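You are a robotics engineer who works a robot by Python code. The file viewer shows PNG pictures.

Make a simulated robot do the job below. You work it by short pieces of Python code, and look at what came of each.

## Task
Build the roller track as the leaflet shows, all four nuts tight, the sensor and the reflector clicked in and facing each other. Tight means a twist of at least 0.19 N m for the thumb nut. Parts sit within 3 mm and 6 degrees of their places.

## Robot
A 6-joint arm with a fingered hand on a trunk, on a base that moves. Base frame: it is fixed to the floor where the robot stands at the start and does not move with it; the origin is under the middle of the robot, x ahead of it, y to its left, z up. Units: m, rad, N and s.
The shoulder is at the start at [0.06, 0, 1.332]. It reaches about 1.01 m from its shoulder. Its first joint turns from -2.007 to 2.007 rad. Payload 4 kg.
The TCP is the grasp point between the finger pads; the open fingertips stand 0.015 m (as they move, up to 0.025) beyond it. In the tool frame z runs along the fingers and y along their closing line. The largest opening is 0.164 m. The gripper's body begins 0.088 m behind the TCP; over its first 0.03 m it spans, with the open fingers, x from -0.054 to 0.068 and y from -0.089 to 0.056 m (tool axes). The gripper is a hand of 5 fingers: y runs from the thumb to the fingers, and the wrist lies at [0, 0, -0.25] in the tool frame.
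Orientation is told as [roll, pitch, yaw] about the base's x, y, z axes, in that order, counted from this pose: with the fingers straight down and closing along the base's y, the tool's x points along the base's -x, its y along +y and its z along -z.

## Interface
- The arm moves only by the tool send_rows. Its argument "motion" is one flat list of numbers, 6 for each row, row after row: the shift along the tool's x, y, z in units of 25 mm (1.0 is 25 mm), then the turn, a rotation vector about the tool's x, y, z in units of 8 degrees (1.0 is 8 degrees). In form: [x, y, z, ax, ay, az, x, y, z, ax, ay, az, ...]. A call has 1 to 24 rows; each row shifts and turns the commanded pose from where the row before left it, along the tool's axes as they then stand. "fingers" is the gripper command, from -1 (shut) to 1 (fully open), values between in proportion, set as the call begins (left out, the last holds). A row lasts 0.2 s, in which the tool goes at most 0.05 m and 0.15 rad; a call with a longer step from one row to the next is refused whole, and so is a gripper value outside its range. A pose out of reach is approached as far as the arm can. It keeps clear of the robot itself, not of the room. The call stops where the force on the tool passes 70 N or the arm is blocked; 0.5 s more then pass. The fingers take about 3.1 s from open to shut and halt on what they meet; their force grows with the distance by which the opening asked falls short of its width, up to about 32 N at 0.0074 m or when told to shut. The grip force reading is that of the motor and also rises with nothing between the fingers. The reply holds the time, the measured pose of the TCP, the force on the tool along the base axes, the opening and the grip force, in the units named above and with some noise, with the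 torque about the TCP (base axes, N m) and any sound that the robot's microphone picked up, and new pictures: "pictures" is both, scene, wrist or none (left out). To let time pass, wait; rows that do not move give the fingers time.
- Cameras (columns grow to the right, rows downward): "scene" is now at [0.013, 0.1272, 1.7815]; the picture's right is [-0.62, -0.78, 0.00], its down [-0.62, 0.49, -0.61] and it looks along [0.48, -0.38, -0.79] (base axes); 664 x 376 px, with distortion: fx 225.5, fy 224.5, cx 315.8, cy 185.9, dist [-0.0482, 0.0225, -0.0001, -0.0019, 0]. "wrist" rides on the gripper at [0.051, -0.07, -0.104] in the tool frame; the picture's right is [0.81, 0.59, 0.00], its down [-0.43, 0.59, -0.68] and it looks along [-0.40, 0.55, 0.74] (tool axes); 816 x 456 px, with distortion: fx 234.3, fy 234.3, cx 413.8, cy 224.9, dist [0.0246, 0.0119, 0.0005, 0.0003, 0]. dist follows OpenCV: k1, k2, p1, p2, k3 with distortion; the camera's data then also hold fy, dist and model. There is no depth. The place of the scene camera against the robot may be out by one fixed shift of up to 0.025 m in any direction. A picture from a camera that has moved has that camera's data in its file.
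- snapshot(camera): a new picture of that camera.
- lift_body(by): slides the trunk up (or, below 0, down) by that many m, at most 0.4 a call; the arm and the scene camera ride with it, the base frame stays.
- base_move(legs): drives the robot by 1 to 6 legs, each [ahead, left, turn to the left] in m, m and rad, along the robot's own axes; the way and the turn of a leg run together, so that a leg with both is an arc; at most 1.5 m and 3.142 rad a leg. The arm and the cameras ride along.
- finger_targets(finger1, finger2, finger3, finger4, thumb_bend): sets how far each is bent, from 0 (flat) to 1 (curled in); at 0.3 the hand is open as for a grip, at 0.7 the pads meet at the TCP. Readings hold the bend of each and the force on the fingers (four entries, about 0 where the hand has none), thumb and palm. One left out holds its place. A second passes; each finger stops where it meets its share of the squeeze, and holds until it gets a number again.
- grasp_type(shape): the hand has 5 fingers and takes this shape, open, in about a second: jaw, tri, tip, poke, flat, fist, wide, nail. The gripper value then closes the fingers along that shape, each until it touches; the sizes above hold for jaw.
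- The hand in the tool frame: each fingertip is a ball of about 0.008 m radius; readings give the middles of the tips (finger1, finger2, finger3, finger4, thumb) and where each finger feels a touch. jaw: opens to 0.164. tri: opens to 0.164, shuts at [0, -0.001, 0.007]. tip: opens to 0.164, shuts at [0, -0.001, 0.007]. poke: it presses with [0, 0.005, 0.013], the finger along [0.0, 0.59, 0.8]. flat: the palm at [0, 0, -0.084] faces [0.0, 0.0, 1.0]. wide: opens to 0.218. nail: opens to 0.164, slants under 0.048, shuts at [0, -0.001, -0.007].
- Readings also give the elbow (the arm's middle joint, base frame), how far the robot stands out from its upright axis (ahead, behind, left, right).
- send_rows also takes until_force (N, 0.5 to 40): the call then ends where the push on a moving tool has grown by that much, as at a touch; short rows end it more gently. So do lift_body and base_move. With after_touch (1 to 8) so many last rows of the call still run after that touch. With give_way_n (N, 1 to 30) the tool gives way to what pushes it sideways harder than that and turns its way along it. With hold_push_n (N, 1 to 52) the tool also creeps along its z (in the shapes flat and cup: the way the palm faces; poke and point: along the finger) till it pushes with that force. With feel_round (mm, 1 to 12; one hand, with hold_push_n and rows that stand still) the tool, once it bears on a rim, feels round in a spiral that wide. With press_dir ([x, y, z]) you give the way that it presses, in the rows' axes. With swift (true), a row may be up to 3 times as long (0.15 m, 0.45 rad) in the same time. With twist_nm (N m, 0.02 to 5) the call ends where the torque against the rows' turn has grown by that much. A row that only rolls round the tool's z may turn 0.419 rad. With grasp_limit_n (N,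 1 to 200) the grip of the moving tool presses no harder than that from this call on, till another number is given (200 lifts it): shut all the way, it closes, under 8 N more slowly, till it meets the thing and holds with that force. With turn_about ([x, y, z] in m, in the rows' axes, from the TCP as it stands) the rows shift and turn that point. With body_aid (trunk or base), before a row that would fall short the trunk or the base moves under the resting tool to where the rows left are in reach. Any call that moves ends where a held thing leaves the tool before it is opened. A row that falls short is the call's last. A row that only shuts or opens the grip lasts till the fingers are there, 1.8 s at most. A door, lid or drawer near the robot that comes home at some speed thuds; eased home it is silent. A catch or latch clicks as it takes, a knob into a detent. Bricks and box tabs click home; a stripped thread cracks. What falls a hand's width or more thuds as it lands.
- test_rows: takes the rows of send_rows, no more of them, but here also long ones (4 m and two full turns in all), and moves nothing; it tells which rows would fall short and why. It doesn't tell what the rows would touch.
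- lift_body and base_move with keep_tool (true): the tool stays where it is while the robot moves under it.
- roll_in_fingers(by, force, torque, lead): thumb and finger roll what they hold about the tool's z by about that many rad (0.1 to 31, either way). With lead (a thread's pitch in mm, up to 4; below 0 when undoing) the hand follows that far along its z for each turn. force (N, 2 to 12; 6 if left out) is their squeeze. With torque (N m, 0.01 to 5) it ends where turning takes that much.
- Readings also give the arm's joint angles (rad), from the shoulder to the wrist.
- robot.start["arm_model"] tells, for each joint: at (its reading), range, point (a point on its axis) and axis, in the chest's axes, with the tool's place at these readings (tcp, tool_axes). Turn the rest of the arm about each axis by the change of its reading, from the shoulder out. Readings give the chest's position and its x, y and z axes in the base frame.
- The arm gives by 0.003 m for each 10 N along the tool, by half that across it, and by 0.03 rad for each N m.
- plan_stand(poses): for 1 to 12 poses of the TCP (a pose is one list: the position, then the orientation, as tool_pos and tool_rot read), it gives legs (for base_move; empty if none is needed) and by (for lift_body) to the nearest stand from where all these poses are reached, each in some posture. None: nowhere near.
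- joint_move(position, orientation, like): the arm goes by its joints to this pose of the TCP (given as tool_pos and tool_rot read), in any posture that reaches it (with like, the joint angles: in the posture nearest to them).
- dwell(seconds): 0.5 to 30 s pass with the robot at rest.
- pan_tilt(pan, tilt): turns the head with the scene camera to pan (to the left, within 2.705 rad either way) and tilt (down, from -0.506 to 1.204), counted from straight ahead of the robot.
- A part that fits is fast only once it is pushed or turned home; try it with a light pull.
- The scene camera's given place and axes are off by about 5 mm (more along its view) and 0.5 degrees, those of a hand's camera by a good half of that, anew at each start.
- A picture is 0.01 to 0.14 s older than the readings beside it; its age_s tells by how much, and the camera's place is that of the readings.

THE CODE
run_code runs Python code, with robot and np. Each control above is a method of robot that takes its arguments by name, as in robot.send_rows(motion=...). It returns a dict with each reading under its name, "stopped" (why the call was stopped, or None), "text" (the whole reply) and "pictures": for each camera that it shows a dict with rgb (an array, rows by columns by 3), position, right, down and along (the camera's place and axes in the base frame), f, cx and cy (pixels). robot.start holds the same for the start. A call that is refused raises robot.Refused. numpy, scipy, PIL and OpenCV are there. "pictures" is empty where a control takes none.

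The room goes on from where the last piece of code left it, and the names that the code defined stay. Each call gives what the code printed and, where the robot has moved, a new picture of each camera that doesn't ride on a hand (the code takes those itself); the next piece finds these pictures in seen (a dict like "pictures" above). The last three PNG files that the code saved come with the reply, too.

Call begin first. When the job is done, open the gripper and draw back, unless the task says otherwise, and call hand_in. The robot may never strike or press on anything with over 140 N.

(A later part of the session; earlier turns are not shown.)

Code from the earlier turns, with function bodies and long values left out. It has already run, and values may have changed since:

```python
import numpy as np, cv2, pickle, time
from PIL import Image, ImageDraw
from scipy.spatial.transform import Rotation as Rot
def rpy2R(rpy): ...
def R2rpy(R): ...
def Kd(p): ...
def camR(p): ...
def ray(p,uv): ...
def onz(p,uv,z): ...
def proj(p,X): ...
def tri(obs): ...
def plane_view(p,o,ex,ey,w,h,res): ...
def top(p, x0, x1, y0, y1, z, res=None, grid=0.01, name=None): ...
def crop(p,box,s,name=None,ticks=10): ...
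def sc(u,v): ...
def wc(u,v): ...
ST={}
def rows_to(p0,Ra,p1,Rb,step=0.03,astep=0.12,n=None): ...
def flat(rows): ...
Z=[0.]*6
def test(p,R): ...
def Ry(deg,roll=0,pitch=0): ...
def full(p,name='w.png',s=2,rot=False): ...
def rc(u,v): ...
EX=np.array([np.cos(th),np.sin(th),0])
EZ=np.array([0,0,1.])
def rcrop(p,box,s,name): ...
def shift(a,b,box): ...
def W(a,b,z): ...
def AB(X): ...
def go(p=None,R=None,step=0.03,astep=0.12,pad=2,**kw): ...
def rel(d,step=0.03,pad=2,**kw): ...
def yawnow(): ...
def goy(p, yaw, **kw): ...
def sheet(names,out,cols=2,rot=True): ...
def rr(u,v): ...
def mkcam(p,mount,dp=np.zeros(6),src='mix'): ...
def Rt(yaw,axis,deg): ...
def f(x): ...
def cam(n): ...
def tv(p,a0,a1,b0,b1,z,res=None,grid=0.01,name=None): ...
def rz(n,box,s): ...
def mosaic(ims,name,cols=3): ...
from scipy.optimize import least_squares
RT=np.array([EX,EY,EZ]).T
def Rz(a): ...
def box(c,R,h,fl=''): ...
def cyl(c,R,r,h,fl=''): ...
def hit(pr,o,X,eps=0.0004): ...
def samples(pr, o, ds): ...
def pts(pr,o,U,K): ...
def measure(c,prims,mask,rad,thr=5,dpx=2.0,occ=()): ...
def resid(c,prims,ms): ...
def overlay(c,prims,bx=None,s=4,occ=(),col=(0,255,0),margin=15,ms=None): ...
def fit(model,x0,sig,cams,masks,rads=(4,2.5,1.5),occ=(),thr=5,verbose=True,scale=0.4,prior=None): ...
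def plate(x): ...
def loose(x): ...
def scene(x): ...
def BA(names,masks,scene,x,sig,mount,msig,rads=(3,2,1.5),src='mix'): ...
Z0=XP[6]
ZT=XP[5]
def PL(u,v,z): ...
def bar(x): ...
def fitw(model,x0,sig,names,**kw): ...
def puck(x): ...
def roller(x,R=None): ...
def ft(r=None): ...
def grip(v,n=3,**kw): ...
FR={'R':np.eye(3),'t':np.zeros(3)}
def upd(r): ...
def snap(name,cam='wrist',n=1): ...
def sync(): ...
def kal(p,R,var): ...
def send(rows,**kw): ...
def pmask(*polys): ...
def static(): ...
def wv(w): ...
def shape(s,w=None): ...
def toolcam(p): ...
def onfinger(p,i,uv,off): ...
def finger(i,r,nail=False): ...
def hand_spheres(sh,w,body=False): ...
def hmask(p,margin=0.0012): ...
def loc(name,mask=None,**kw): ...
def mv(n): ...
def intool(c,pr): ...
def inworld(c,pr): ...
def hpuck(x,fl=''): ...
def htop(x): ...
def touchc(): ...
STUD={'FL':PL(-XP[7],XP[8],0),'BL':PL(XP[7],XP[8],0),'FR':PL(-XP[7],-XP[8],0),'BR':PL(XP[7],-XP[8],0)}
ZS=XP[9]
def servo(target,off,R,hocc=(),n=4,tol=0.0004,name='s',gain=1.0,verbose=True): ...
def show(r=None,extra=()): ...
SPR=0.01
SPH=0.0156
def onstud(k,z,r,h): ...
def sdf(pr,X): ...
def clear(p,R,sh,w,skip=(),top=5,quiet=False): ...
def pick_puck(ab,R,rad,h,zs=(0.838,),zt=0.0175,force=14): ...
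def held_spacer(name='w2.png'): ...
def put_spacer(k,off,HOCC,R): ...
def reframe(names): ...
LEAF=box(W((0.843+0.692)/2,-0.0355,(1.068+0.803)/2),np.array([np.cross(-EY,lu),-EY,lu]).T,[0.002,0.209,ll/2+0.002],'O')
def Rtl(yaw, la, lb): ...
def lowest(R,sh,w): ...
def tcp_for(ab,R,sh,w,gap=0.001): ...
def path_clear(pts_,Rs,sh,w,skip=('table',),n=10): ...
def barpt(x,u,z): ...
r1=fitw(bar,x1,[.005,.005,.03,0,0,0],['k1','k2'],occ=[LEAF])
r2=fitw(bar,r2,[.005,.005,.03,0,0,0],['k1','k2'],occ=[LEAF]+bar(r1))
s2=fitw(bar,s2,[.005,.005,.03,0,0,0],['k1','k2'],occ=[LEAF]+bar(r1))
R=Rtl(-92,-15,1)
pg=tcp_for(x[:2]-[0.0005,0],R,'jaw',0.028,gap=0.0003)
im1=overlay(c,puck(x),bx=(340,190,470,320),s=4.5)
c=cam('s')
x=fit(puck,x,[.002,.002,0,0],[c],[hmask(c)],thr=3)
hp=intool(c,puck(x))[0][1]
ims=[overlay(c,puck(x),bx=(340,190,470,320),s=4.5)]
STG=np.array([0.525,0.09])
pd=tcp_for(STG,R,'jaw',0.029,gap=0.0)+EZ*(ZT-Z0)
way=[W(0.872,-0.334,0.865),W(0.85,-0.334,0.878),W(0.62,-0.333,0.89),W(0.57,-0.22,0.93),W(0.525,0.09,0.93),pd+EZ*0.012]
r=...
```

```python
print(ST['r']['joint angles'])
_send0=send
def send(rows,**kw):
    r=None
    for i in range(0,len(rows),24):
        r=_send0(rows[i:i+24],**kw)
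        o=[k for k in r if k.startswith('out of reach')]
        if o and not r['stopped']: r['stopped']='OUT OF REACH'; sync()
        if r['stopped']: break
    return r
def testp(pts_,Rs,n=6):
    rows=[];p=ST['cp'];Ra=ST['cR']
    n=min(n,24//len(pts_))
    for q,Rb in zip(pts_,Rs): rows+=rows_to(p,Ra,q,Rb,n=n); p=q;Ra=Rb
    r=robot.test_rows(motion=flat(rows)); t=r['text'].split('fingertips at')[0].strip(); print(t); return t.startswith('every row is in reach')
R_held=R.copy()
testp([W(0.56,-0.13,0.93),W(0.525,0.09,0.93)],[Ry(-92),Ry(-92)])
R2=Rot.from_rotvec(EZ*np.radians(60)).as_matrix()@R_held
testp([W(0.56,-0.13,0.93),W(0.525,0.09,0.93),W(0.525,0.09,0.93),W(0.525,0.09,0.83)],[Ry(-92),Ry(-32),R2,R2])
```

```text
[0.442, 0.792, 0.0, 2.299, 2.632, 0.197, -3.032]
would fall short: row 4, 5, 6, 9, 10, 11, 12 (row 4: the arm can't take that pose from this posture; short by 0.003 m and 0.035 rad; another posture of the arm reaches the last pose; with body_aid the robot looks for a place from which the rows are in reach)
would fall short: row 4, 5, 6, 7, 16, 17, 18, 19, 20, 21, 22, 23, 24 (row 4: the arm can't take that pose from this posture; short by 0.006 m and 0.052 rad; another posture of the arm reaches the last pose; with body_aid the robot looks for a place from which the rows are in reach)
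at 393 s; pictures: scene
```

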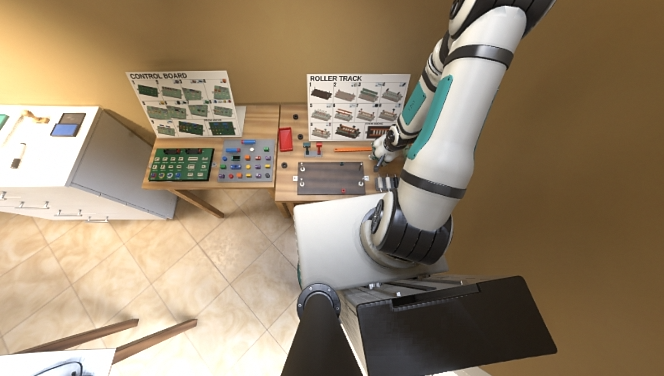

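```python
lib7=r'''
AM=robot.start['arm_model']
def fk(q,r=None):
    r=r or ST['r']; R=np.eye(3); t=np.zeros(3)
    for i in range(7):
        ax=np.array(AM['axis'][i]); pt=np.array(AM['point'][i])
        Ri=Rot.from_rotvec(ax*(q[i]-AM['at'][i])).as_matrix(); t=t+R@(pt-Ri@pt); R=R@Ri
    Rc=np.array(r['chest axes']).T; pc=np.array(r['chest position'])
    p=pc+Rc@(R@np.array(AM['tcp'])+t); Rt_=Rc@R@np.array(AM['tool_axes']).T
    u,s,vt=np.linalg.svd(Rt_)
    return FR['R']@p+FR['t'],FR['R']@u@vt
IDX=[0,1,3,4,5,6]
def ik(p,R,q0):
    q=np.array(q0,float)
    def f(x):
        q[IDX]=x; a,b=fk(q); return np.r_[(a-p)*3,Rot.from_matrix(b@R.T).as_rotvec()]
    s=least_squares(f,q[IDX].copy()); q[IDX]=s.x; return q.copy(),np.linalg.norm(s.fun)
def qpath(pts_,Rs,n=8,verbose=True):
    q=np.array(ST['r']['joint angles']); P=[ST['cp']]+list(pts_); Q=[ST['cR']]+list(Rs); out=[]
    for i in range(len(P)-1):
        rv=Rot.from_matrix(Q[i].T@Q[i+1]).as_rotvec()
        for t in np.linspace(0,1,n+1)[1:]:
            q,e=ik(P[i]*(1-t)+P[i+1]*t,Q[i]@Rot.from_rotvec(rv*t).as_matrix(),q); out.append(np.r_[q,e])
    out=np.array(out); rg=np.array(AM['range'])
    mg=np.minimum(out[:,IDX]-rg[IDX,0],rg[IDX,1]-out[:,IDX]).min()
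    if verbose: print('q end',np.round(out[-1,IDX],2),'min|q6| %.2f'%np.abs(out[:,5]).min(),'max|q5| %.2f'%np.abs(out[:,4]).max(),'margin %.2f'%mg,'err %.4f'%out[:,7].max())
    return mg>0.03 and out[:,7].max()<0.005 and np.abs(out[:,4]).max()<1.7
'''
open('lib7.py','w').write(lib7); exec(lib7)
q=np.array(ST['r']['joint angles']); a,b=fk(q); print(AB(a-ST['p']),Rot.from_matrix(b@ST['R'].T).as_rotvec())
show(rel(EZ*0.045,step=0.01),['joint angles'])
q=np.array(ST['r']['joint angles']); P=[];Q=[]; q5,q6,q7=q[4:]; pfix=ST['cp'].copy()
for t in np.linspace(0,1,13)[1:]:
    q[4]=q5*(1-t); q[6]=q7+q5*t; q[5]=q6+(0.3-q6)*t
    def f(x): q[[0,1,3]]=x; return fk(q)[0]-pfix
    q[[0,1,3]]=least_squares(f,q[[0,1,3]]).x; a,b=fk(q); P.append(a);Q.append(b); print(np.round(q,2),np.round(np.degrees(R2rpy(b)),1))
path_clear(P,Q,'jaw',0.016,n=1); testp(P,Q,n=2)
```

```text
[-0.0004  0.0006  0.001 ] [-0.002  -0.0006  0.0009]
t=394.7 ab=[ 0.5577 -0.1233  0.9515] cmd=[ 0.5584 -0.1234  0.9517] rpy=[ 13.6  -0.6 -92.1] F=[-0.1 -0.1  0.3] T=[-0.03  0.03  0.  ] w=0.0156 g=4.7 | joint angles: [0.435, 0.648, 0.0, 2.361, 2.412, 0.126, -2.803]
[ 0.45  0.65  0.    2.36  2.21  0.14 -2.6 ] [ 14.2   1.  -92.7]
[ 0.47  0.65  0.    2.35  2.01  0.16 -2.4 ] [ 14.1   2.7 -93.4]
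[ 0.49  0.65  0.    2.34  1.81  0.17 -2.2 ] [ 13.7   4.4 -93.9]
[ 0.5   0.66  0.    2.32  1.61  0.18 -2.  ] [ 13.    5.9 -94.3]
[ 0.5   0.66  0.    2.31  1.41  0.2  -1.8 ] [ 11.9   7.1 -94.6]
[ 0.51  0.67  0.    2.29  1.21  0.21 -1.6 ] [ 10.4   7.8 -94.6]
[ 0.5   0.67  0.    2.27  1.01  0.23 -1.4 ] [  8.7   8.1 -94.4]
[ 0.49  0.67  0.    2.25  0.8   0.24 -1.2 ] [  6.8   7.8 -93.9]
[ 0.47  0.68  0.    2.23  0.6   0.26 -0.99] [  4.7   6.9 -93.2]
[ 0.45  0.68  0.    2.21  0.4   0.27 -0.79] [  2.6   5.4 -92.1]
[ 0.42  0.68  0.    2.19  0.2   0.29 -0.59] [  0.5   3.2 -90.8]
[ 0.38  0.68  0.    2.18  0.    0.3  -0.39] [ -1.4   0.5 -89.2]
path [('plate', 76.5), ('rollers', 119.3), ('nut0', 124.6), ('s1', 142.1), ('spFR', 144.2)]
every row is in reach
at 395 s; pictures: scene
```

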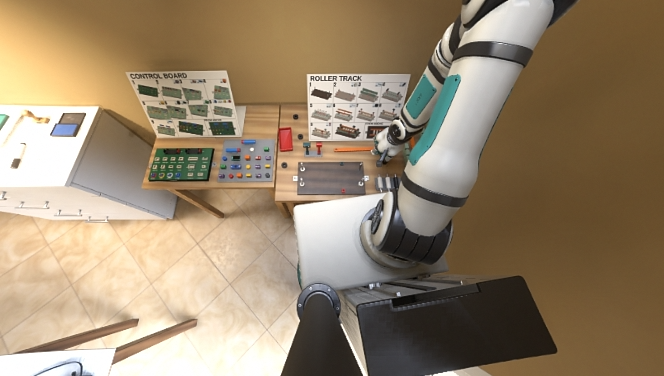

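```python
def gopath(P,Q,step=0.03,astep=0.1,pad=2,**kw):
    rows=[];p=ST['cp'];Ra=ST['cR']
    for q,Rb in zip(P,Q): rows+=rows_to(p,Ra,np.array(q),Rb,step,astep); p=np.array(q);Ra=Rb
    return send(rows+[Z]*pad,**kw)
r=gopath(P,Q,astep=0.02); show(r,['joint angles'])
for dy in(90,120,-90,-120):
    R2=Rot.from_rotvec(EZ*np.radians(dy)).as_matrix()@R_held
    pd=tcp_for(STG,R2,'jaw',0.029,gap=0.0)+EZ*(ZT-Z0)
    way=[W(0.56,-0.05,0.96),W(0.525,0.09,0.95),W(0.525,0.09,0.93),pd+EZ*0.012]; Rs=[Ry(-92+dy/2),Ry(-92+dy),R2,R2]
    print(dy,qpath(way,Rs)); path_clear(way,Rs,'jaw',0.034)
```

```text
t=401.3 ab=[ 0.5582 -0.1236  0.9517] cmd=[ 0.5584 -0.1232  0.9518] rpy=[ -1.4   0.4 -89.1] F=[-0.2  0.  -0.1] T=[-0.02  0.01  0.  ] w=0.0151 g=5.7 | joint angles: [0.379, 0.681, 0.0, 2.19, -0.007, 0.293, -0.384]
q end [-0.01  1.    2.16  1.87  0.27 -3.39] min|q6| 0.17 max|q5| 1.87 margin -0.39 err 0.0000
90 False
path [('plate', 11.4), ('refl', 49.5), ('sensor', 62.0), ('spBL', 73.8), ('s1', 74.0)]
q end [-0.02  1.01  2.07  1.08  0.29 -3.11] min|q6| 0.21 max|q5| 1.08 margin -0.11 err 0.0000
120 False
path [('plate', 11.4), ('refl', 26.9), ('sensor', 63.2), ('spBL', 68.1), ('s1', 79.5)]
q end [-0.34  1.02  2.02 -0.76  0.32  2.71] min|q6| 0.21 max|q5| 0.76 margin 0.29 err 0.0000
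-90 True
path [('plate', 11.4), ('refl', 29.3), ('sensor', 30.6), ('spBL', 44.8), ('spFL', 65.7)]
q end [-0.28  1.04  1.95 -0.36  0.4   2.76] min|q6| 0.21 max|q5| 0.36 margin 0.24 err 0.0000
-120 True
path [('sensor', 7.7), ('refl', 9.7), ('plate', 11.4), ('spBL', 50.9), ('spFL', 69.8)]
at 401 s; pictures: scene
```

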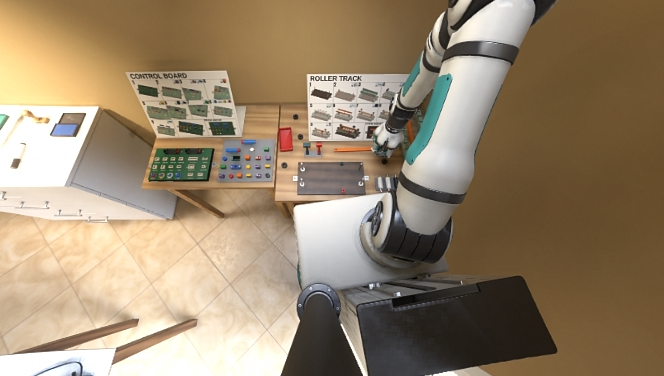

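```python
import copy
keys={'plateC':(W(0.51,0.07,0.827),Ry(-98)),'BRlow':(W(0.534,-0.053,0.827),Ry(-62)),'BRhi':(W(0.534,-0.053,0.93),Ry(-62)),'Frail':(W(0.461,0.075,0.85),Ry(-98)),'Frailhi':(W(0.461,0.075,0.94),Ry(-98)),'FRnut':(W(0.461,-0.053,0.88),Ry(-98)),
'r1':(W(0.667,-0.281,0.826),Ry(-8)),'r2':(W(0.717,-0.376,0.826),Rtl(-188,0,12)),'s2':(W(0.70,-0.326,0.81),Ry(-8)),'nut3':(W(0.835,0.244,0.817),Ry(-98)),'ro0':(W(0.468,-0.142,0.823),Ry(-8)),'ro6':(W(0.468,-0.36,0.823),Ry(-188))}
r0=ST['r']
for da,dz in[(0,0),(0,-0.08),(0,-0.15),(-0.06,-0.08),(-0.11,0),(-0.11,-0.08),(-0.11,-0.15)]:
    rr_=dict(r0); rr_['chest position']=list(np.array(r0['chest position'])+EX*da+EZ*dz); ST['r']=rr_; s=''
    for k,(p,R_) in keys.items():
        y=np.degrees(R2rpy(R_)[2]); y=y-360 if y>90 else y
        q,e=ik(p,R_,[0.2,0.8,0,1.8,0,0.5,-np.radians(y)-1.77]); s+=' %s(%.2f,%.2f)%s'%(k,q[3],q[5],'X' if e>1e-3 else '')
    print(da,dz,s)
ST['r']=r0
```

```text
0 0  plateC(2.15,-0.03) BRlow(2.12,-0.01) BRhi(2.28,0.15) Frail(2.30,-0.11) Frailhi(2.44,0.06) FRnut(2.40,-0.11) r1(1.50,0.44) r2(1.20,0.54) s2(1.25,0.57) nut3(0.21,1.12) ro0(2.23,-0.12) ro6(1.88,0.18)
0 -0.08  plateC(2.28,0.09) BRlow(2.25,0.11) BRhi(2.35,0.33) Frail(2.43,0.03) Frailhi(2.52,0.27) FRnut(2.52,0.07) r1(1.62,0.51) r2(1.34,0.59) s2(1.39,0.62) nut3(0.71,0.99) ro0(2.37,-0.00) ro6(2.00,0.27)
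0 -0.15  plateC(2.36,0.23) BRlow(2.33,0.25) BRhi(2.37,0.51) Frail(2.51,0.21) Frailhi(2.54,0.49) FRnut(2.58,0.28) r1(1.69,0.60) r2(1.42,0.66) s2(1.47,0.69) nut3(0.84,1.02) ro0(2.46,0.15) ro6(2.08,0.39)
-0.06 -0.08  plateC(2.11,0.21) BRlow(2.08,0.24) BRhi(2.17,0.42) Frail(2.28,0.15) Frailhi(2.35,0.36) FRnut(2.35,0.19) r1(1.40,0.64) r2(1.06,0.74) s2(1.13,0.76) nut3(0.21,1.19)X ro0(2.22,0.12) ro6(1.87,0.36)
-0.11 0  plateC(1.84,0.22) BRlow(1.80,0.25) BRhi(1.95,0.37) Frail(2.02,0.14) Frailhi(2.15,0.27) FRnut(2.11,0.15) r1(1.02,0.72) r2(0.28,1.01) s2(0.54,0.95) nut3(0.21,1.01)X ro0(1.95,0.13) ro6(1.62,0.37)
-0.11 -0.08  plateC(1.96,0.31) BRlow(1.92,0.34) BRhi(2.01,0.51) Frail(2.13,0.25) Frailhi(2.21,0.43) FRnut(2.20,0.28) r1(1.17,0.76) r2(0.71,0.92) s2(0.82,0.92) nut3(0.21,1.14)X ro0(2.08,0.23) ro6(1.74,0.44)
-0.11 -0.15  plateC(2.03,0.42) BRlow(1.99,0.45) BRhi(2.03,0.65) Frail(2.20,0.39) Frailhi(2.22,0.59) FRnut(2.25,0.43) r1(1.25,0.83) r2(0.84,0.95) s2(0.94,0.96) nut3(0.21,1.24)X ro0(2.15,0.35) ro6(1.81,0.54)
at 401 s; pictures: none, as the robot has not moved
```

```python
show(go(W(0.60,-0.12,0.97),Ry(-92)))
d=-0.11*EX
r=upd(robot.base_move(legs=[[float(d[0]),float(d[1]),0.0]])); sync(); show(r,['robot x, y, heading','joint angles'])
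r=upd(robot.lift_body(by=-0.14,keep_tool=True)); sync(); show(r,['chest position','joint angles'])
send([Z]*2)
nm=[]
for i,(a,b,z,y) in enumerate([(0.53,-0.05,0.96,-62),(0.52,0.07,0.96,-100),(0.52,0.19,0.96,-140)]):
    r=goy(W(a,b,z),y,pad=3); snap('m%d'%i,n=2); loc('m%d'%i,rads=(6,3,1.5),ps=(0.003,0.003),update=False); nm.append('m%d'%i)
reframe(nm); show(None,['touch'])
overlay(cam('m1'),static(),bx=(0,0,816,456),s=2).save('w1.png')
```

```text
t=402.4 ab=[ 0.5982 -0.1189  0.9694] cmd=[ 0.5996 -0.1198  0.9699] rpy=[ -0.1   0.1 -91.7] F=[0.1 0.7 0.3] T=[-0.    0.02 -0.01] w=0.0150 g=5.1
t=404.2 ab=[ 0.4838 -0.121   0.9691] cmd=[ 0.4838 -0.121   0.9691] rpy=[ -0.1   0.1 -91.7] F=[-0.5 -0.2 -0.3] T=[ 0.04 -0.   -0.01] w=0.0154 g=5.2 | joint angles: [0.353, 0.67, 0.0, 2.107, 0.005, 0.367, -0.323] | robot x, y, heading: [-0.0027, -0.0387, 0.007]
t=407.0 ab=[ 0.4846 -0.1201  0.9705] cmd=[ 0.4846 -0.1201  0.9705] rpy=[ -0.1   0.1 -91.7] F=[-0.5  0.1 -1.1] T=[ 0.01  0.01 -0.07] w=0.0160 g=5.0 | joint angles: [0.353, 0.332, 0.0, 2.147, 0.003, 0.665, -0.319] | chest position: [-0.0019, -0.0389, 1.1947]
loc m0 TP [ 0.5305 -0.0503  0.9587] -cmd [ 0.3 -0.  -0.5] rot [ 1.8 -2.7  0.8] sd [0.26 0.18 0.36 1.26 1.79 0.54] n 387 med 0.25
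loc m1 TP [0.5208 0.0712 0.9613] -cmd [0.5 0.8 0.9] rot [-0.5  0.4 -0.7] sd [0.31 0.36 0.22 1.84 1.79 0.75] n 221 med 0.2
loc m2 TP [0.5201 0.1899 0.9604] -cmd [-0.3 -0.6  1. ] rot [2.  0.8 1.2] sd [0.24 0.19 0.36 1.37 1.8  0.77] n 373 med 0.22
reframe [ 0.     -0.0004  0.0003 -0.0004] res [-0.2 -0.4  0.4 -1.  -0.4 -0.5  1.2  0.7 -0.3]
t=413.8 ab=[0.5209 0.1908 0.9589] cmd=[0.5209 0.1908 0.9589] rpy=[  -0.4    0.  -139.8] F=[-0.2 -0.2 -0.2] T=[-0.02  0.02  0.  ] w=0.0158 g=5.1 | touch: [[0.0094, -0.0023, 0.0072], [0.0059, 0.0093, 0.0075], [-0.005, 0.0089, 0.0076], [-0.0078, -0.0043, 0.0068], [-0.0013, -0.0087, 0.0084]]
at 414 s; pictures: scene, w1.png
```

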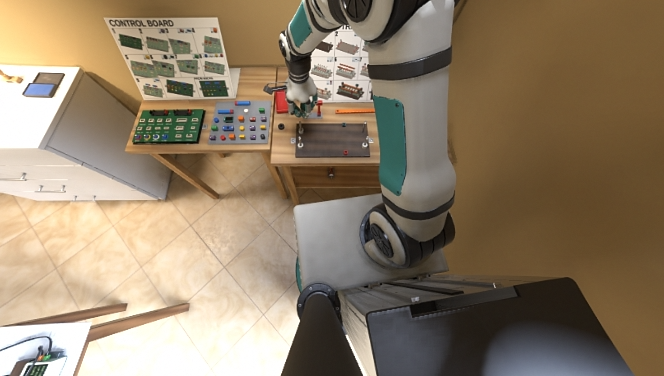

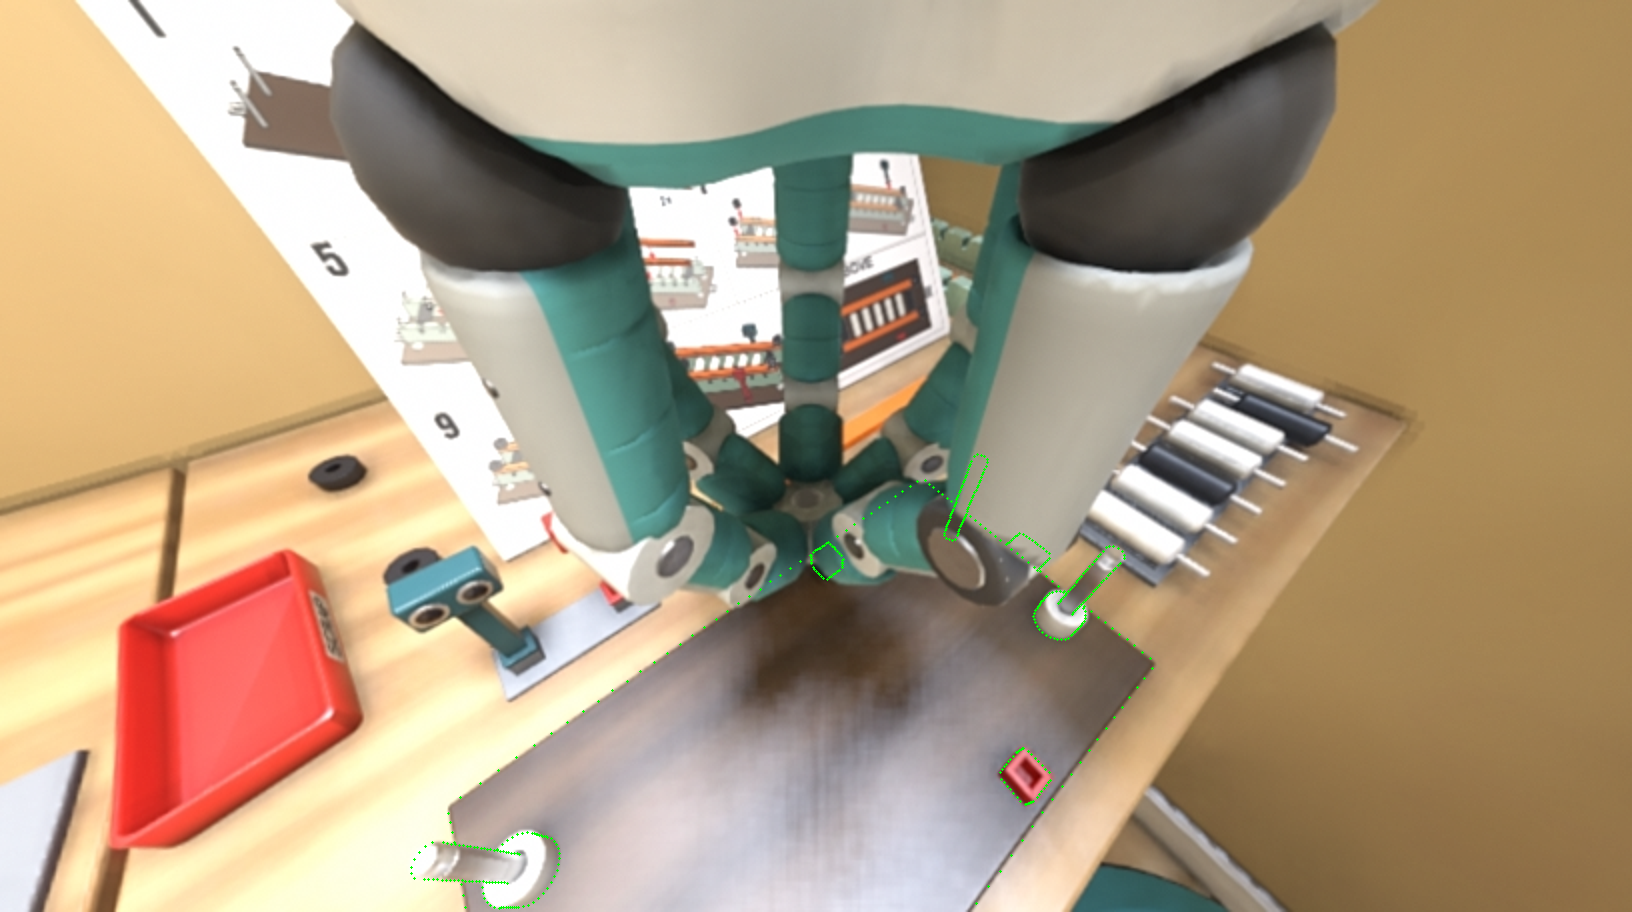

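```python
STG=np.array([0.505,0.075])
R2=Rot.from_rotvec(EZ*np.radians(-70)).as_matrix()@R_held
pd=tcp_for(STG,R2,'jaw',0.029,gap=0.0)+EZ*(ZT-Z0)
way=[W(0.505,0.075,0.95),W(0.505,0.075,0.92),pd+EZ*0.012]; Rs=[Ry(-162),R2,R2]
if qpath(way,Rs) and path_clear(way,Rs,'jaw',0.034)>0.005:
    r=gopath(way,Rs,step=0.015); show(r,['joint angles'])
    r=rel(-EZ*0.016,step=0.0015,until_force=2); show(r)
    if r['stopped']:
        show(rel(EZ*0.001)); r=grip(wv(0.034),n=5); show(r); show(rel(EZ*0.028,step=0.006))
        R=Ry(-62)
        show(go(W(*STG,0.855),Ry(-162))); show(go(W(*STG,0.855),R),['joint angles'])
        snap('s',n=2); c=loc('s')
        def puckP(x): return [cyl(W(x[0],x[1],ZT+x[3]/2),RT,x[2],x[3]/2,'s')]
        x=fit(puckP,[*STG,SPR,SPH],[.004,.004,0,0],[c],[hmask(c)],rads=(6,3,1.5))
        overlay(c,puckP(x),bx=(320,190,490,340),s=4.5).save('w2.png')
```

```text
q end [-0.23  0.71  2.02 -0.56  0.5   2.  ] min|q6| 0.50 max|q5| 0.56 margin 0.49 err 0.0000
path [('plate', 11.4), ('spFL', 60.9), ('refl', 63.9), ('sensor', 70.8), ('spBL', 72.9)]
t=417.7 ab=[0.5023 0.0725 0.8417] cmd=[0.5031 0.0741 0.8417] rpy=[  14.9   -2.2 -162.6] F=[ 0.   0.2 -0.6] T=[0.01 0.01 0.01] w=0.0150 g=5.0 | joint angles: [-0.232, 0.693, 0.0, 2.04, -0.572, 0.497, 2.018]
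t=420.3 ab=[0.5025 0.0759 0.8323] cmd=[0.5025 0.0759 0.8323] rpy=[  14.9   -2.2 -162.6] F=[-0.5  0.2 -0.1] T=[-0.01 -0.01  0.01] w=0.0154 g=5.2 STOP: stopped in row 10: the force on the tool changed by as much as was asked
t=421.0 ab=[0.5035 0.0745 0.8321] cmd=[0.503  0.0752 0.8327] rpy=[  14.9   -2.2 -162.6] F=[-0.3  0.3  0.3] T=[ 0.01 -0.02  0.02] w=0.0154 g=5.4
t=423.2 ab=[0.5035 0.0745 0.8321] cmd=[0.503  0.0752 0.8327] rpy=[  14.9   -2.2 -162.6] F=[-0.   0.1 -0.1] T=[-0.02 -0.    0.01] w=0.0338 g=0.1
t=424.7 ab=[0.5035 0.0739 0.8611] cmd=[0.5032 0.0748 0.8608] rpy=[  14.9   -2.2 -162.6] F=[-0.5 -0.   0.1] T=[ 0.01  0.02 -0.01] w=0.0338 g=0.1
t=425.8 ab=[0.5071 0.0748 0.854 ] cmd=[0.5056 0.075  0.8547] rpy=[   0.2   -0.2 -161.9] F=[-0.2  0.1 -0.3] T=[-0.03  0.01  0.03] w=0.0338 g=0.1
t=429.3 ab=[0.5063 0.0756 0.8534] cmd=[0.5055 0.0753 0.8543] rpy=[  0.    0.3 -61.8] F=[-0.5  0.2 -0.2] T=[ 0.02  0.02 -0.02] w=0.0338 g=0.0 | joint angles: [-0.093, 0.649, 0.0, 2.044, 0.01, 0.45, -0.403]
loc s TP [0.505  0.0758 0.8534] -cmd [-0.5  0.5 -0.9] rot [2.3 2.9 2. ] sd [0.04 0.09 0.08 0.66 1.01 0.33] n 318 med 0.4
fit [0.5061 0.0731 0.01   0.0156] sd(mm) [0.15 0.1  0.   0.  ] n 39 med 0.28
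at 429 s; pictures: scene, w2.png
```

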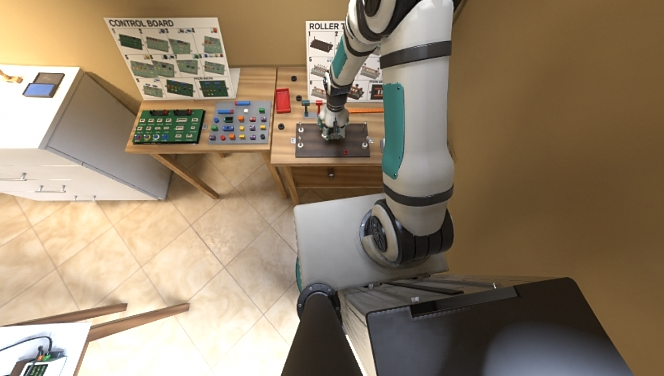

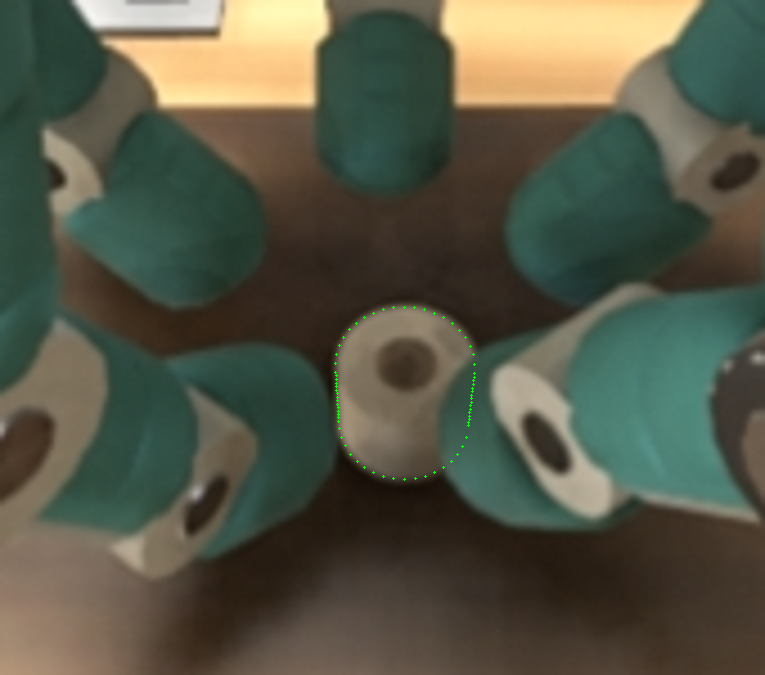

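```python
show(go(W(*x[:2],0.845),R,step=0.005))
r=go(W(*x[:2],ZT+0.0175),R,step=0.004,until_force=3); show(r)
snap('s',n=1); c=loc('s'); x=fit(puckP,x,[.002,.002,0,0],[c],[hmask(c)]); hp=intool(c,puckP(x))[0][1]; print(hp)
if np.hypot(*hp[:2])<0.003:
    r=grip(-1,n=7,grasp_limit_n=7); show(r,['finger forces'])
    r=rel([0,0,0.02],step=0.006); r=rel([0,0,0.08],step=0.02); show(r)
    off,HOCC=held_spacer()
    clear(STUD['BR']+EZ*(ZT+0.018),R,'jaw',0.032)
    show(go(STUD['BR']+EZ*(ZS+0.025)-R@off,R,step=0.02))
    show(go(STUD['BR']+EZ*(ZS+0.005)-R@off,R,step=0.008))
    c=servo(STUD['BR']+EZ*(ZS+0.004),off,R,HOCC,n=5,gain=0.8,tol=0.0005)
    overlay(c,static(),bx=(200,100,616,456),s=3).save('w1.png')
```

```text
t=430.2 ab=[0.5066 0.0728 0.8449] cmd=[0.5061 0.073  0.845 ] rpy=[ -0.1  -0.5 -62. ] F=[ 0.  -0.2 -0.3] T=[ 0.01 -0.01  0.  ] w=0.0338 g=0.0
t=431.8 ab=[0.5045 0.0725 0.8283] cmd=[0.5059 0.073  0.827 ] rpy=[ -0.1  -0.5 -62. ] F=[-0.1 -0.   0.5] T=[ 0.04 -0.01  0.02] w=0.0338 g=0.0
loc s TP [0.5056 0.0722 0.8286] -cmd [-0.3 -0.8  1.7] rot [-6.7 -3.4  1.4] sd [0.03 0.07 0.06 0.49 1.06 0.32] n 343 med 0.38
fit [0.5057 0.0728 0.01   0.0156] sd(mm) [0.13 0.08 0.   0.  ] n 62 med 0.34
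[0.0006 0.0004 0.0115]
t=434.0 ab=[0.5045 0.0726 0.8283] cmd=[0.5057 0.0724 0.8282] rpy=[ -0.1  -0.5 -62. ] F=[-0.   0.1  0.2] T=[ 0.01 -0.04  0.  ] w=0.0134 g=6.7 | finger forces: [7.4, 6.4, 6.8, 8.0, 6.4, 0.0]
t=436.9 ab=[0.5049 0.0723 0.9281] cmd=[0.5056 0.0723 0.9282] rpy=[ -0.1  -0.5 -62. ] F=[-0.   0.2  0.4] T=[-0.01 -0.01  0.02] w=0.0137 g=7.2
fit [-0.0005 -0.0002  0.0015  0.01    0.0042] sd(mm) [0.27 0.35 0.52 0.   0.11] n 59 med 0.2
touch centre [-0.0008 -0.0003  0.0071]
clear [('plate', np.float64(3.0)), ('table', np.float64(11.4)), ('spFR', np.float64(29.4)), ('rollers', np.float64(50.5)), ('s1', np.float64(60.1))]
t=438.8 ab=[ 0.5337 -0.0533  0.9225] cmd=[ 0.5336 -0.053   0.9219] rpy=[ -0.   -0.1 -62.2] F=[ 0.5 -0.3 -0.3] T=[ 0.03 -0.02  0.02] w=0.0137 g=7.2
t=439.8 ab=[ 0.5327 -0.0533  0.9016] cmd=[ 0.5334 -0.053   0.9017] rpy=[ -0.   -0.1 -62.2] F=[-0.   0.2  0. ] T=[ 0.02 -0.02  0.01] w=0.0138 g=6.7
 servo err mm [0.16 0.57 0.73] rot mrad [1.5 1.9 3.9] reading-vision [-0.7  0.2  1.5]
 servo err mm [-0.61  0.1  -0.48] rot mrad [1.1 2.2 3.7] reading-vision [ 0.2 -0.2  0.2]
 servo err mm [-0.44 -0.49  0.31] rot mrad [1.1 2.1 3.5] reading-vision [ 0.4  0.3 -0.1]
 servo err mm [-0.4  -0.09 -0.89] rot mrad [0.9 1.3 3.4] reading-vision [ 0.2 -0.8  0.5]
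at 443 s; pictures: scene, w2.png, w1.png
```

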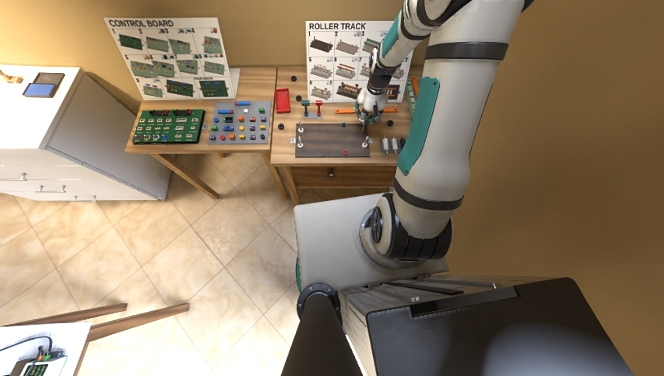

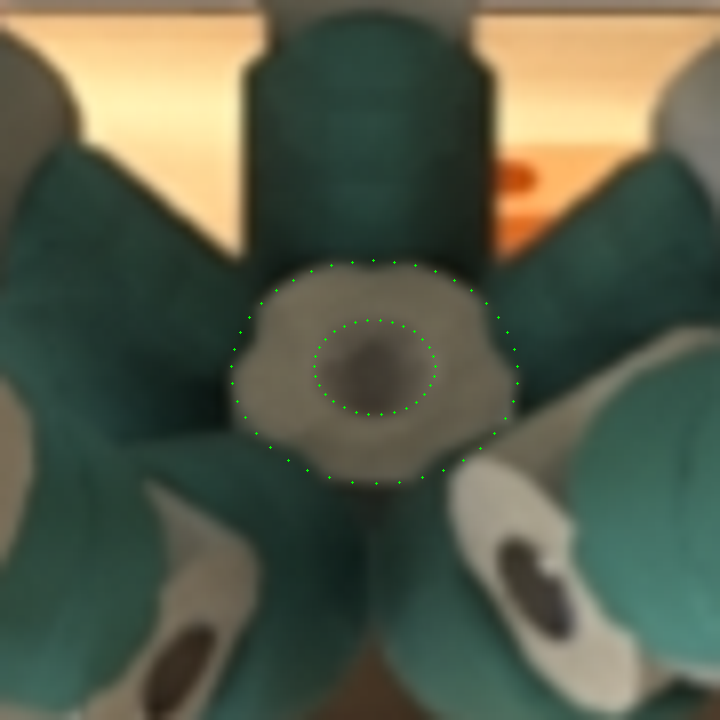

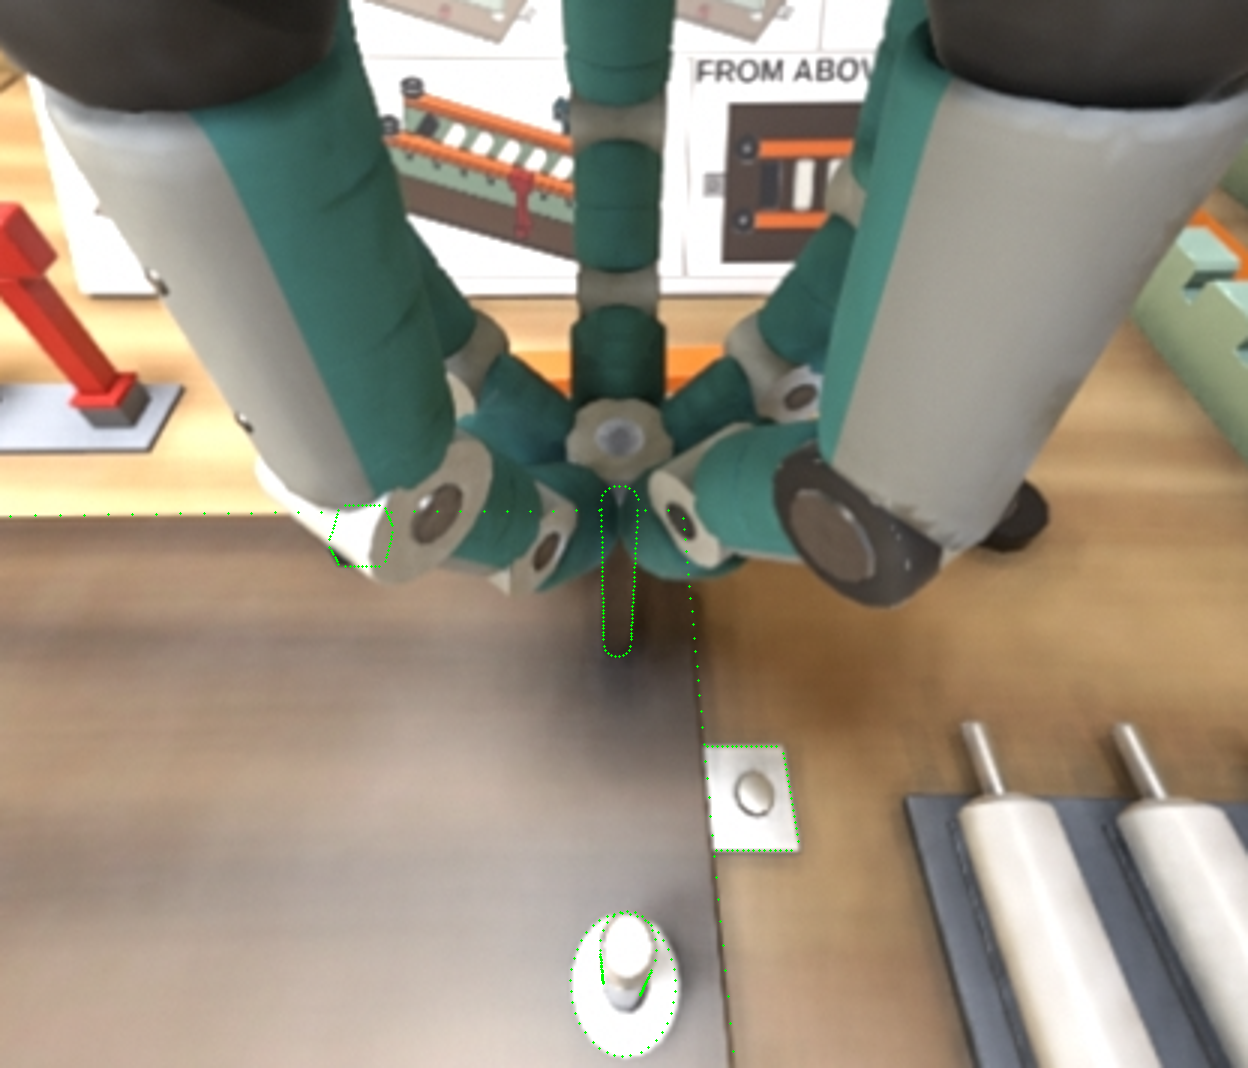

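```python
ok=put_spacer('BR',off,HOCC,R); print(ok)
def railview(n,x,z):
    Rr=RT@Rz(x[2]); o=barpt(x,-0.145,z)+Rr[:,1]*0.015
    im=Image.fromarray(plane_view(cam(n),o,Rr[:,0],-Rr[:,1],0.29,0.03,0.00016)); d=ImageDraw.Draw(im,'RGBA')
    for u in range(-140,141,10):
        X=(u+145)/0.16; d.line([(X,0),(X,18)],fill=(255,255,0,255)); d.text((X+2,18),str(u),fill=(255,255,0,255))
    return im
mosaic([railview('k1',r1,0.0355),railview('k2',r1,0.0355),railview('k1',r2,0.0355),railview('k2',r2,0.0355),railview('k2',s2,0.009)],'w2.png',1)
```

```text
t=445.5 ab=[ 0.5329 -0.054   0.8917] cmd=[ 0.5339 -0.0529  0.8907] rpy=[ -0.   -0.1 -62.2] F=[-0.2 -0.4  0. ] T=[ 0.03  0.02 -0.01] w=0.0137 g=7.3
t=449.4 ab=[ 0.5337 -0.0519  0.8317] cmd=[ 0.5336 -0.0528  0.8314] rpy=[  0.   -0.2 -62.3] F=[-0.7 -2.1  0.1] T=[-0.04  0.   -0.01] w=0.0131 g=6.8
t=450.9 ab=[ 0.5326 -0.0525  0.8282] cmd=[ 0.5326 -0.0525  0.8282] rpy=[  0.    0.  -62.2] F=[-0.5 -1.   0.4] T=[ 0.   -0.02 -0.01] w=0.0133 g=7.0 STOP: stopped in row 5: the force on the tool changed by as much as was asked
t=453.1 ab=[ 0.5323 -0.0519  0.8293] cmd=[ 0.5326 -0.0525  0.8282] rpy=[  0.1   0.2 -62.1] F=[-0.2 -0.4  0.3] T=[0.02 0.01 0.02] w=0.0320 g=0.1
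t=457.2 ab=[ 0.5299 -0.0523  0.9165] cmd=[ 0.5312 -0.0524  0.9163] rpy=[  0.1   0.2 -62.1] F=[-0.5 -0.   0.4] T=[ 0.01  0.01 -0.01] w=0.0320 g=0.0
loc s TP [ 0.531  -0.0519  0.9169] -cmd [-0.2  0.5  0.6] rot [ 1.2 -0.3 -1.3] sd [0.14 0.09 0.24 0.84 1.22 0.41] n 321 med 0.21
True
at 457 s; pictures: scene, w1.png, w2.png
```

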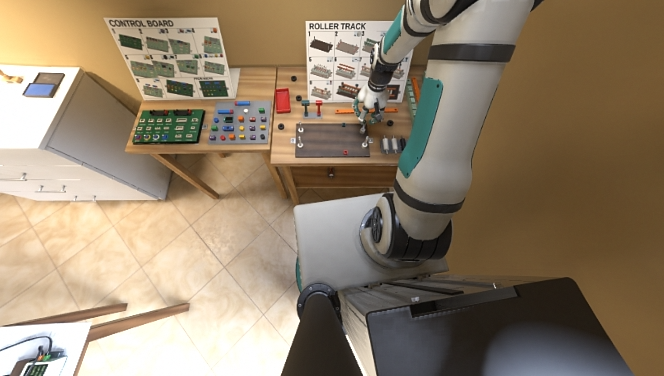

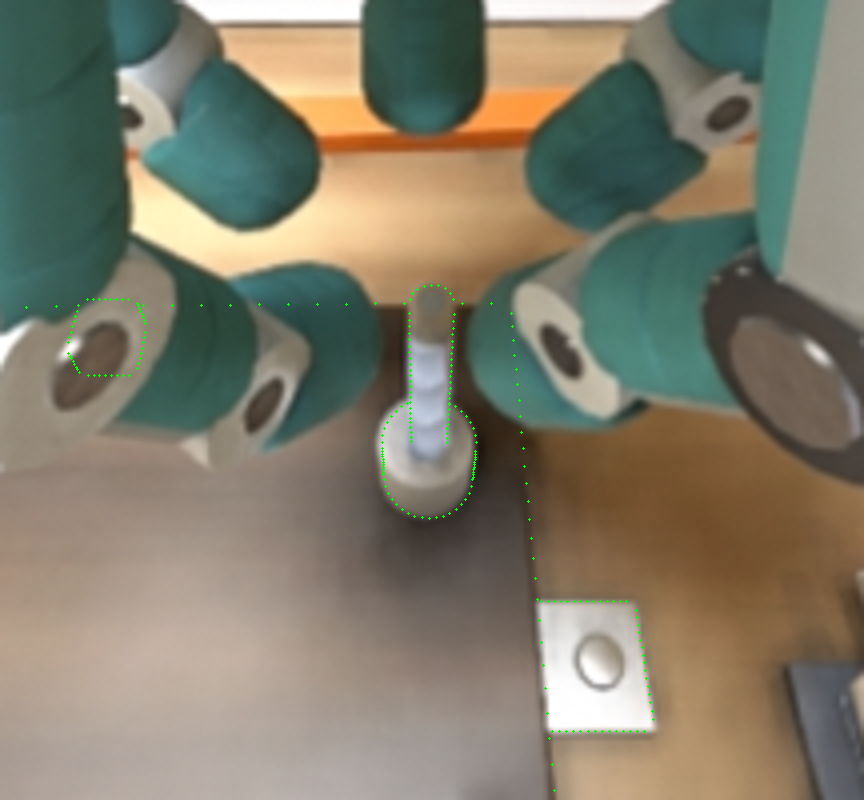

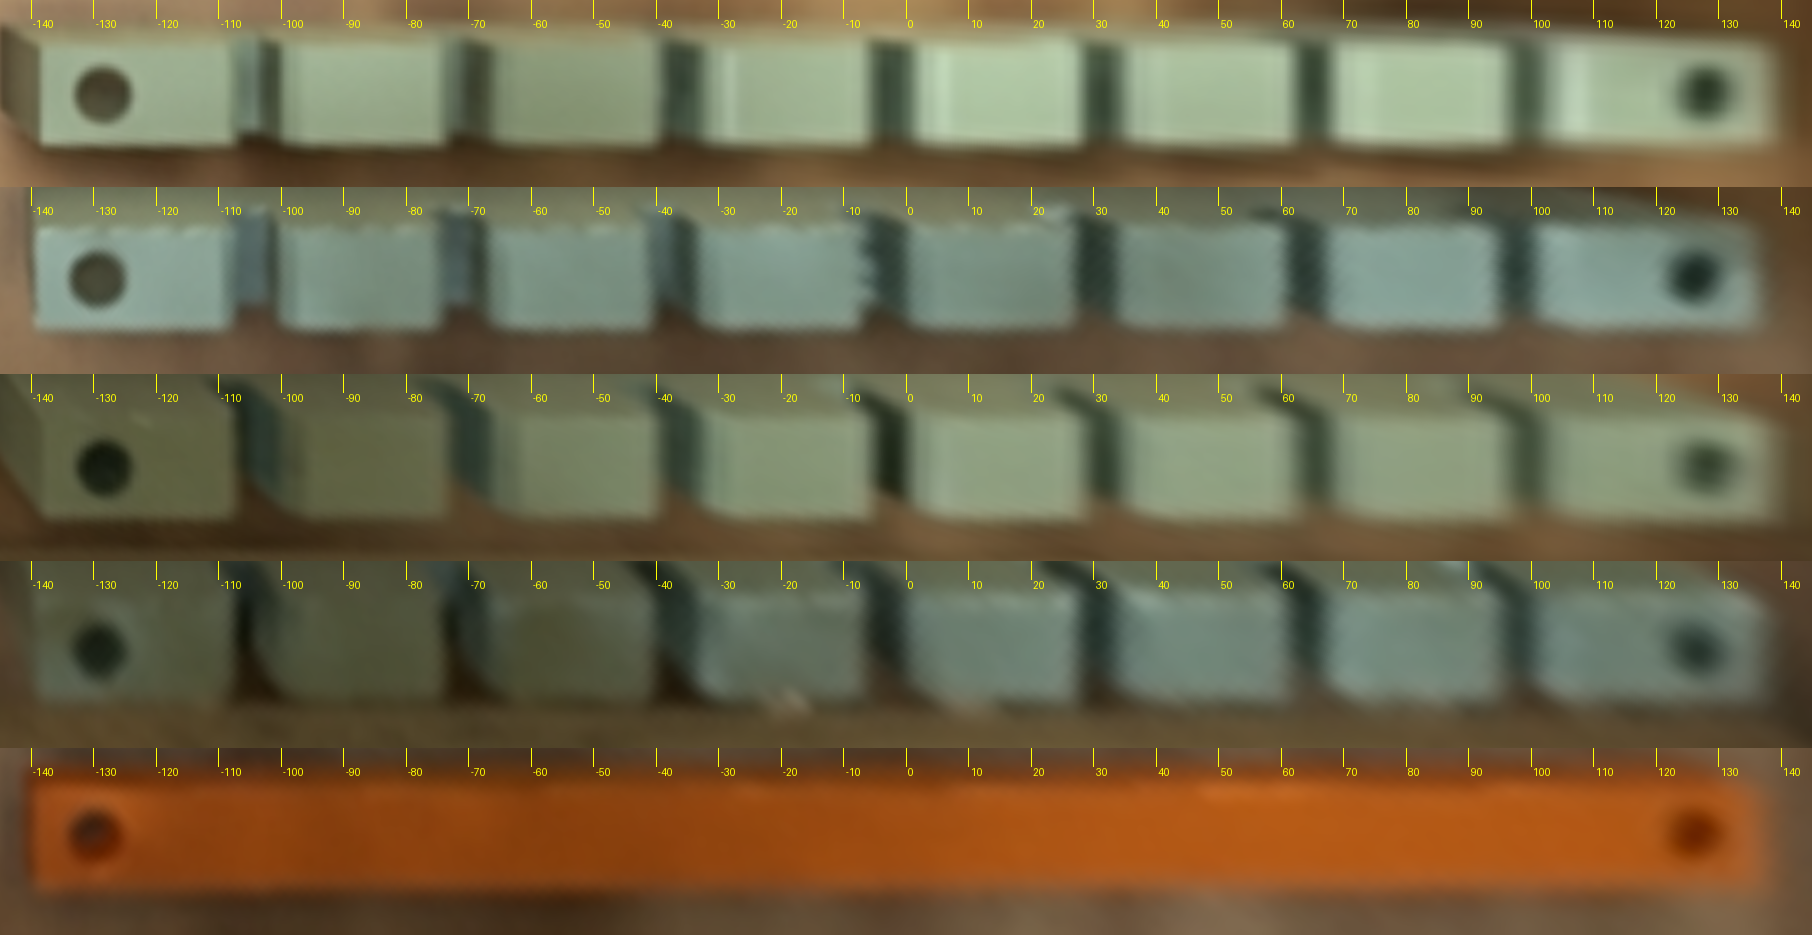

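```python
src=open('lib4.py').read().replace("if 'b' in fl and ax!=2 and sj==-1: continue","if 'b' in fl and ax!=2 and sj==-1: continue\n                    if 'T' in fl and ax!=2 and sj==1: continue")
open('lib4.py','w').write(src); exec(src)
RH=0.0357
def railprims(c,R,h=None):
    # c = centre of the bottom face; R axes: x along, z up
    h=h or RH; P=lambda u,z: c+R@np.array([u,0,z])
    pr=[box(P(0,h/2),R,[0.138,0.008,h/2],'x'),box(P(0,0.003),R,[0.138,0.008,0.003],'TyzH')]
    for k in range(6): pr.append(box(P((k-2.5)*0.034,h-0.003),R,[0.0115,0.008,0.003],'bzH'))
    for s in(-1,1):
        pr.append(box(P(s*0.12275,h-0.003),R,[0.01525,0.008,0.003],'bzH')); pr.append(cyl(P(s*0.128,h-0.003),R,0.0045,0.003,'Hb'))
    return pr
def railT(x): return railprims(W(x[0],x[1],Z0),RT@Rz(x[2]),x[3])
show(rel(EZ*0.04,step=0.02))
R=Ry(-8+np.degrees(r1[2]))
show(go(W(0.55,-0.15,0.96),Ry(-30)))
shape('tip',0.034)
pg=barpt(r1,0,0.020+0.007)+R[:,1]*0.0015
clear(pg,R,'tip',0.034)
way=[W(0.62,-0.27,0.94),pg+EZ*0.04]
if qpath(way,[R,R]) and path_clear(way,[R,R],'tip',0.034)>0.005:
    show(gopath(way,[R,R],step=0.02))
    snap('s',n=2); c=cam('s')
    x=fit(railT,[*r1[:3],RH],[.003,.003,.01,0.0005],[c],[hmask(c)],occ=[LEAF],thr=4)
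    overlay(c,railT(x),bx=(0,0,816,456),s=2).save('w1.png')
```

```text
t=458.3 ab=[ 0.5323 -0.0536  0.9545] cmd=[ 0.5311 -0.052   0.9566] rpy=[  0.1   0.2 -62.1] F=[-0.1  0.   0.3] T=[-0.02 -0.   -0.03] w=0.0320 g=0.0
t=459.9 ab=[ 0.552  -0.1524  0.9592] cmd=[ 0.5505 -0.1506  0.9598] rpy=[  0.2   0.  -30. ] F=[ 0.4 -0.2 -0.1] T=[ 0.01  0.   -0.02] w=0.0320 g=0.1
clear [('r1', np.float64(5.6)), ('leaf', np.float64(8.1)), ('s2', np.float64(9.3)), ('table', np.float64(12.0)), ('leafbase', np.float64(12.3))]
q end [ 0.53  1.01  1.27  0.    0.86 -1.96] min|q6| 0.74 max|q5| 0.00 margin 0.55 err 0.0000
path [('r1', 20.0), ('leaf', 27.7), ('s2', 44.6), ('leafbase', 48.7), ('wallR', 53.4)]
t=469.5 ab=[ 0.6686 -0.2805  0.8674] cmd=[ 0.6677 -0.2799  0.8677] rpy=[-0.1  0.2 -8.3] F=[ 0.3  0.1 -0.2] T=[ 0.    0.   -0.02] w=0.0348 g=0.0
fit [ 0.6664 -0.2815  0.0023  0.0348] sd(mm) [0.04 0.07 0.82 0.11] n 256 med 0.17
at 470 s; pictures: scene, w1.png
```

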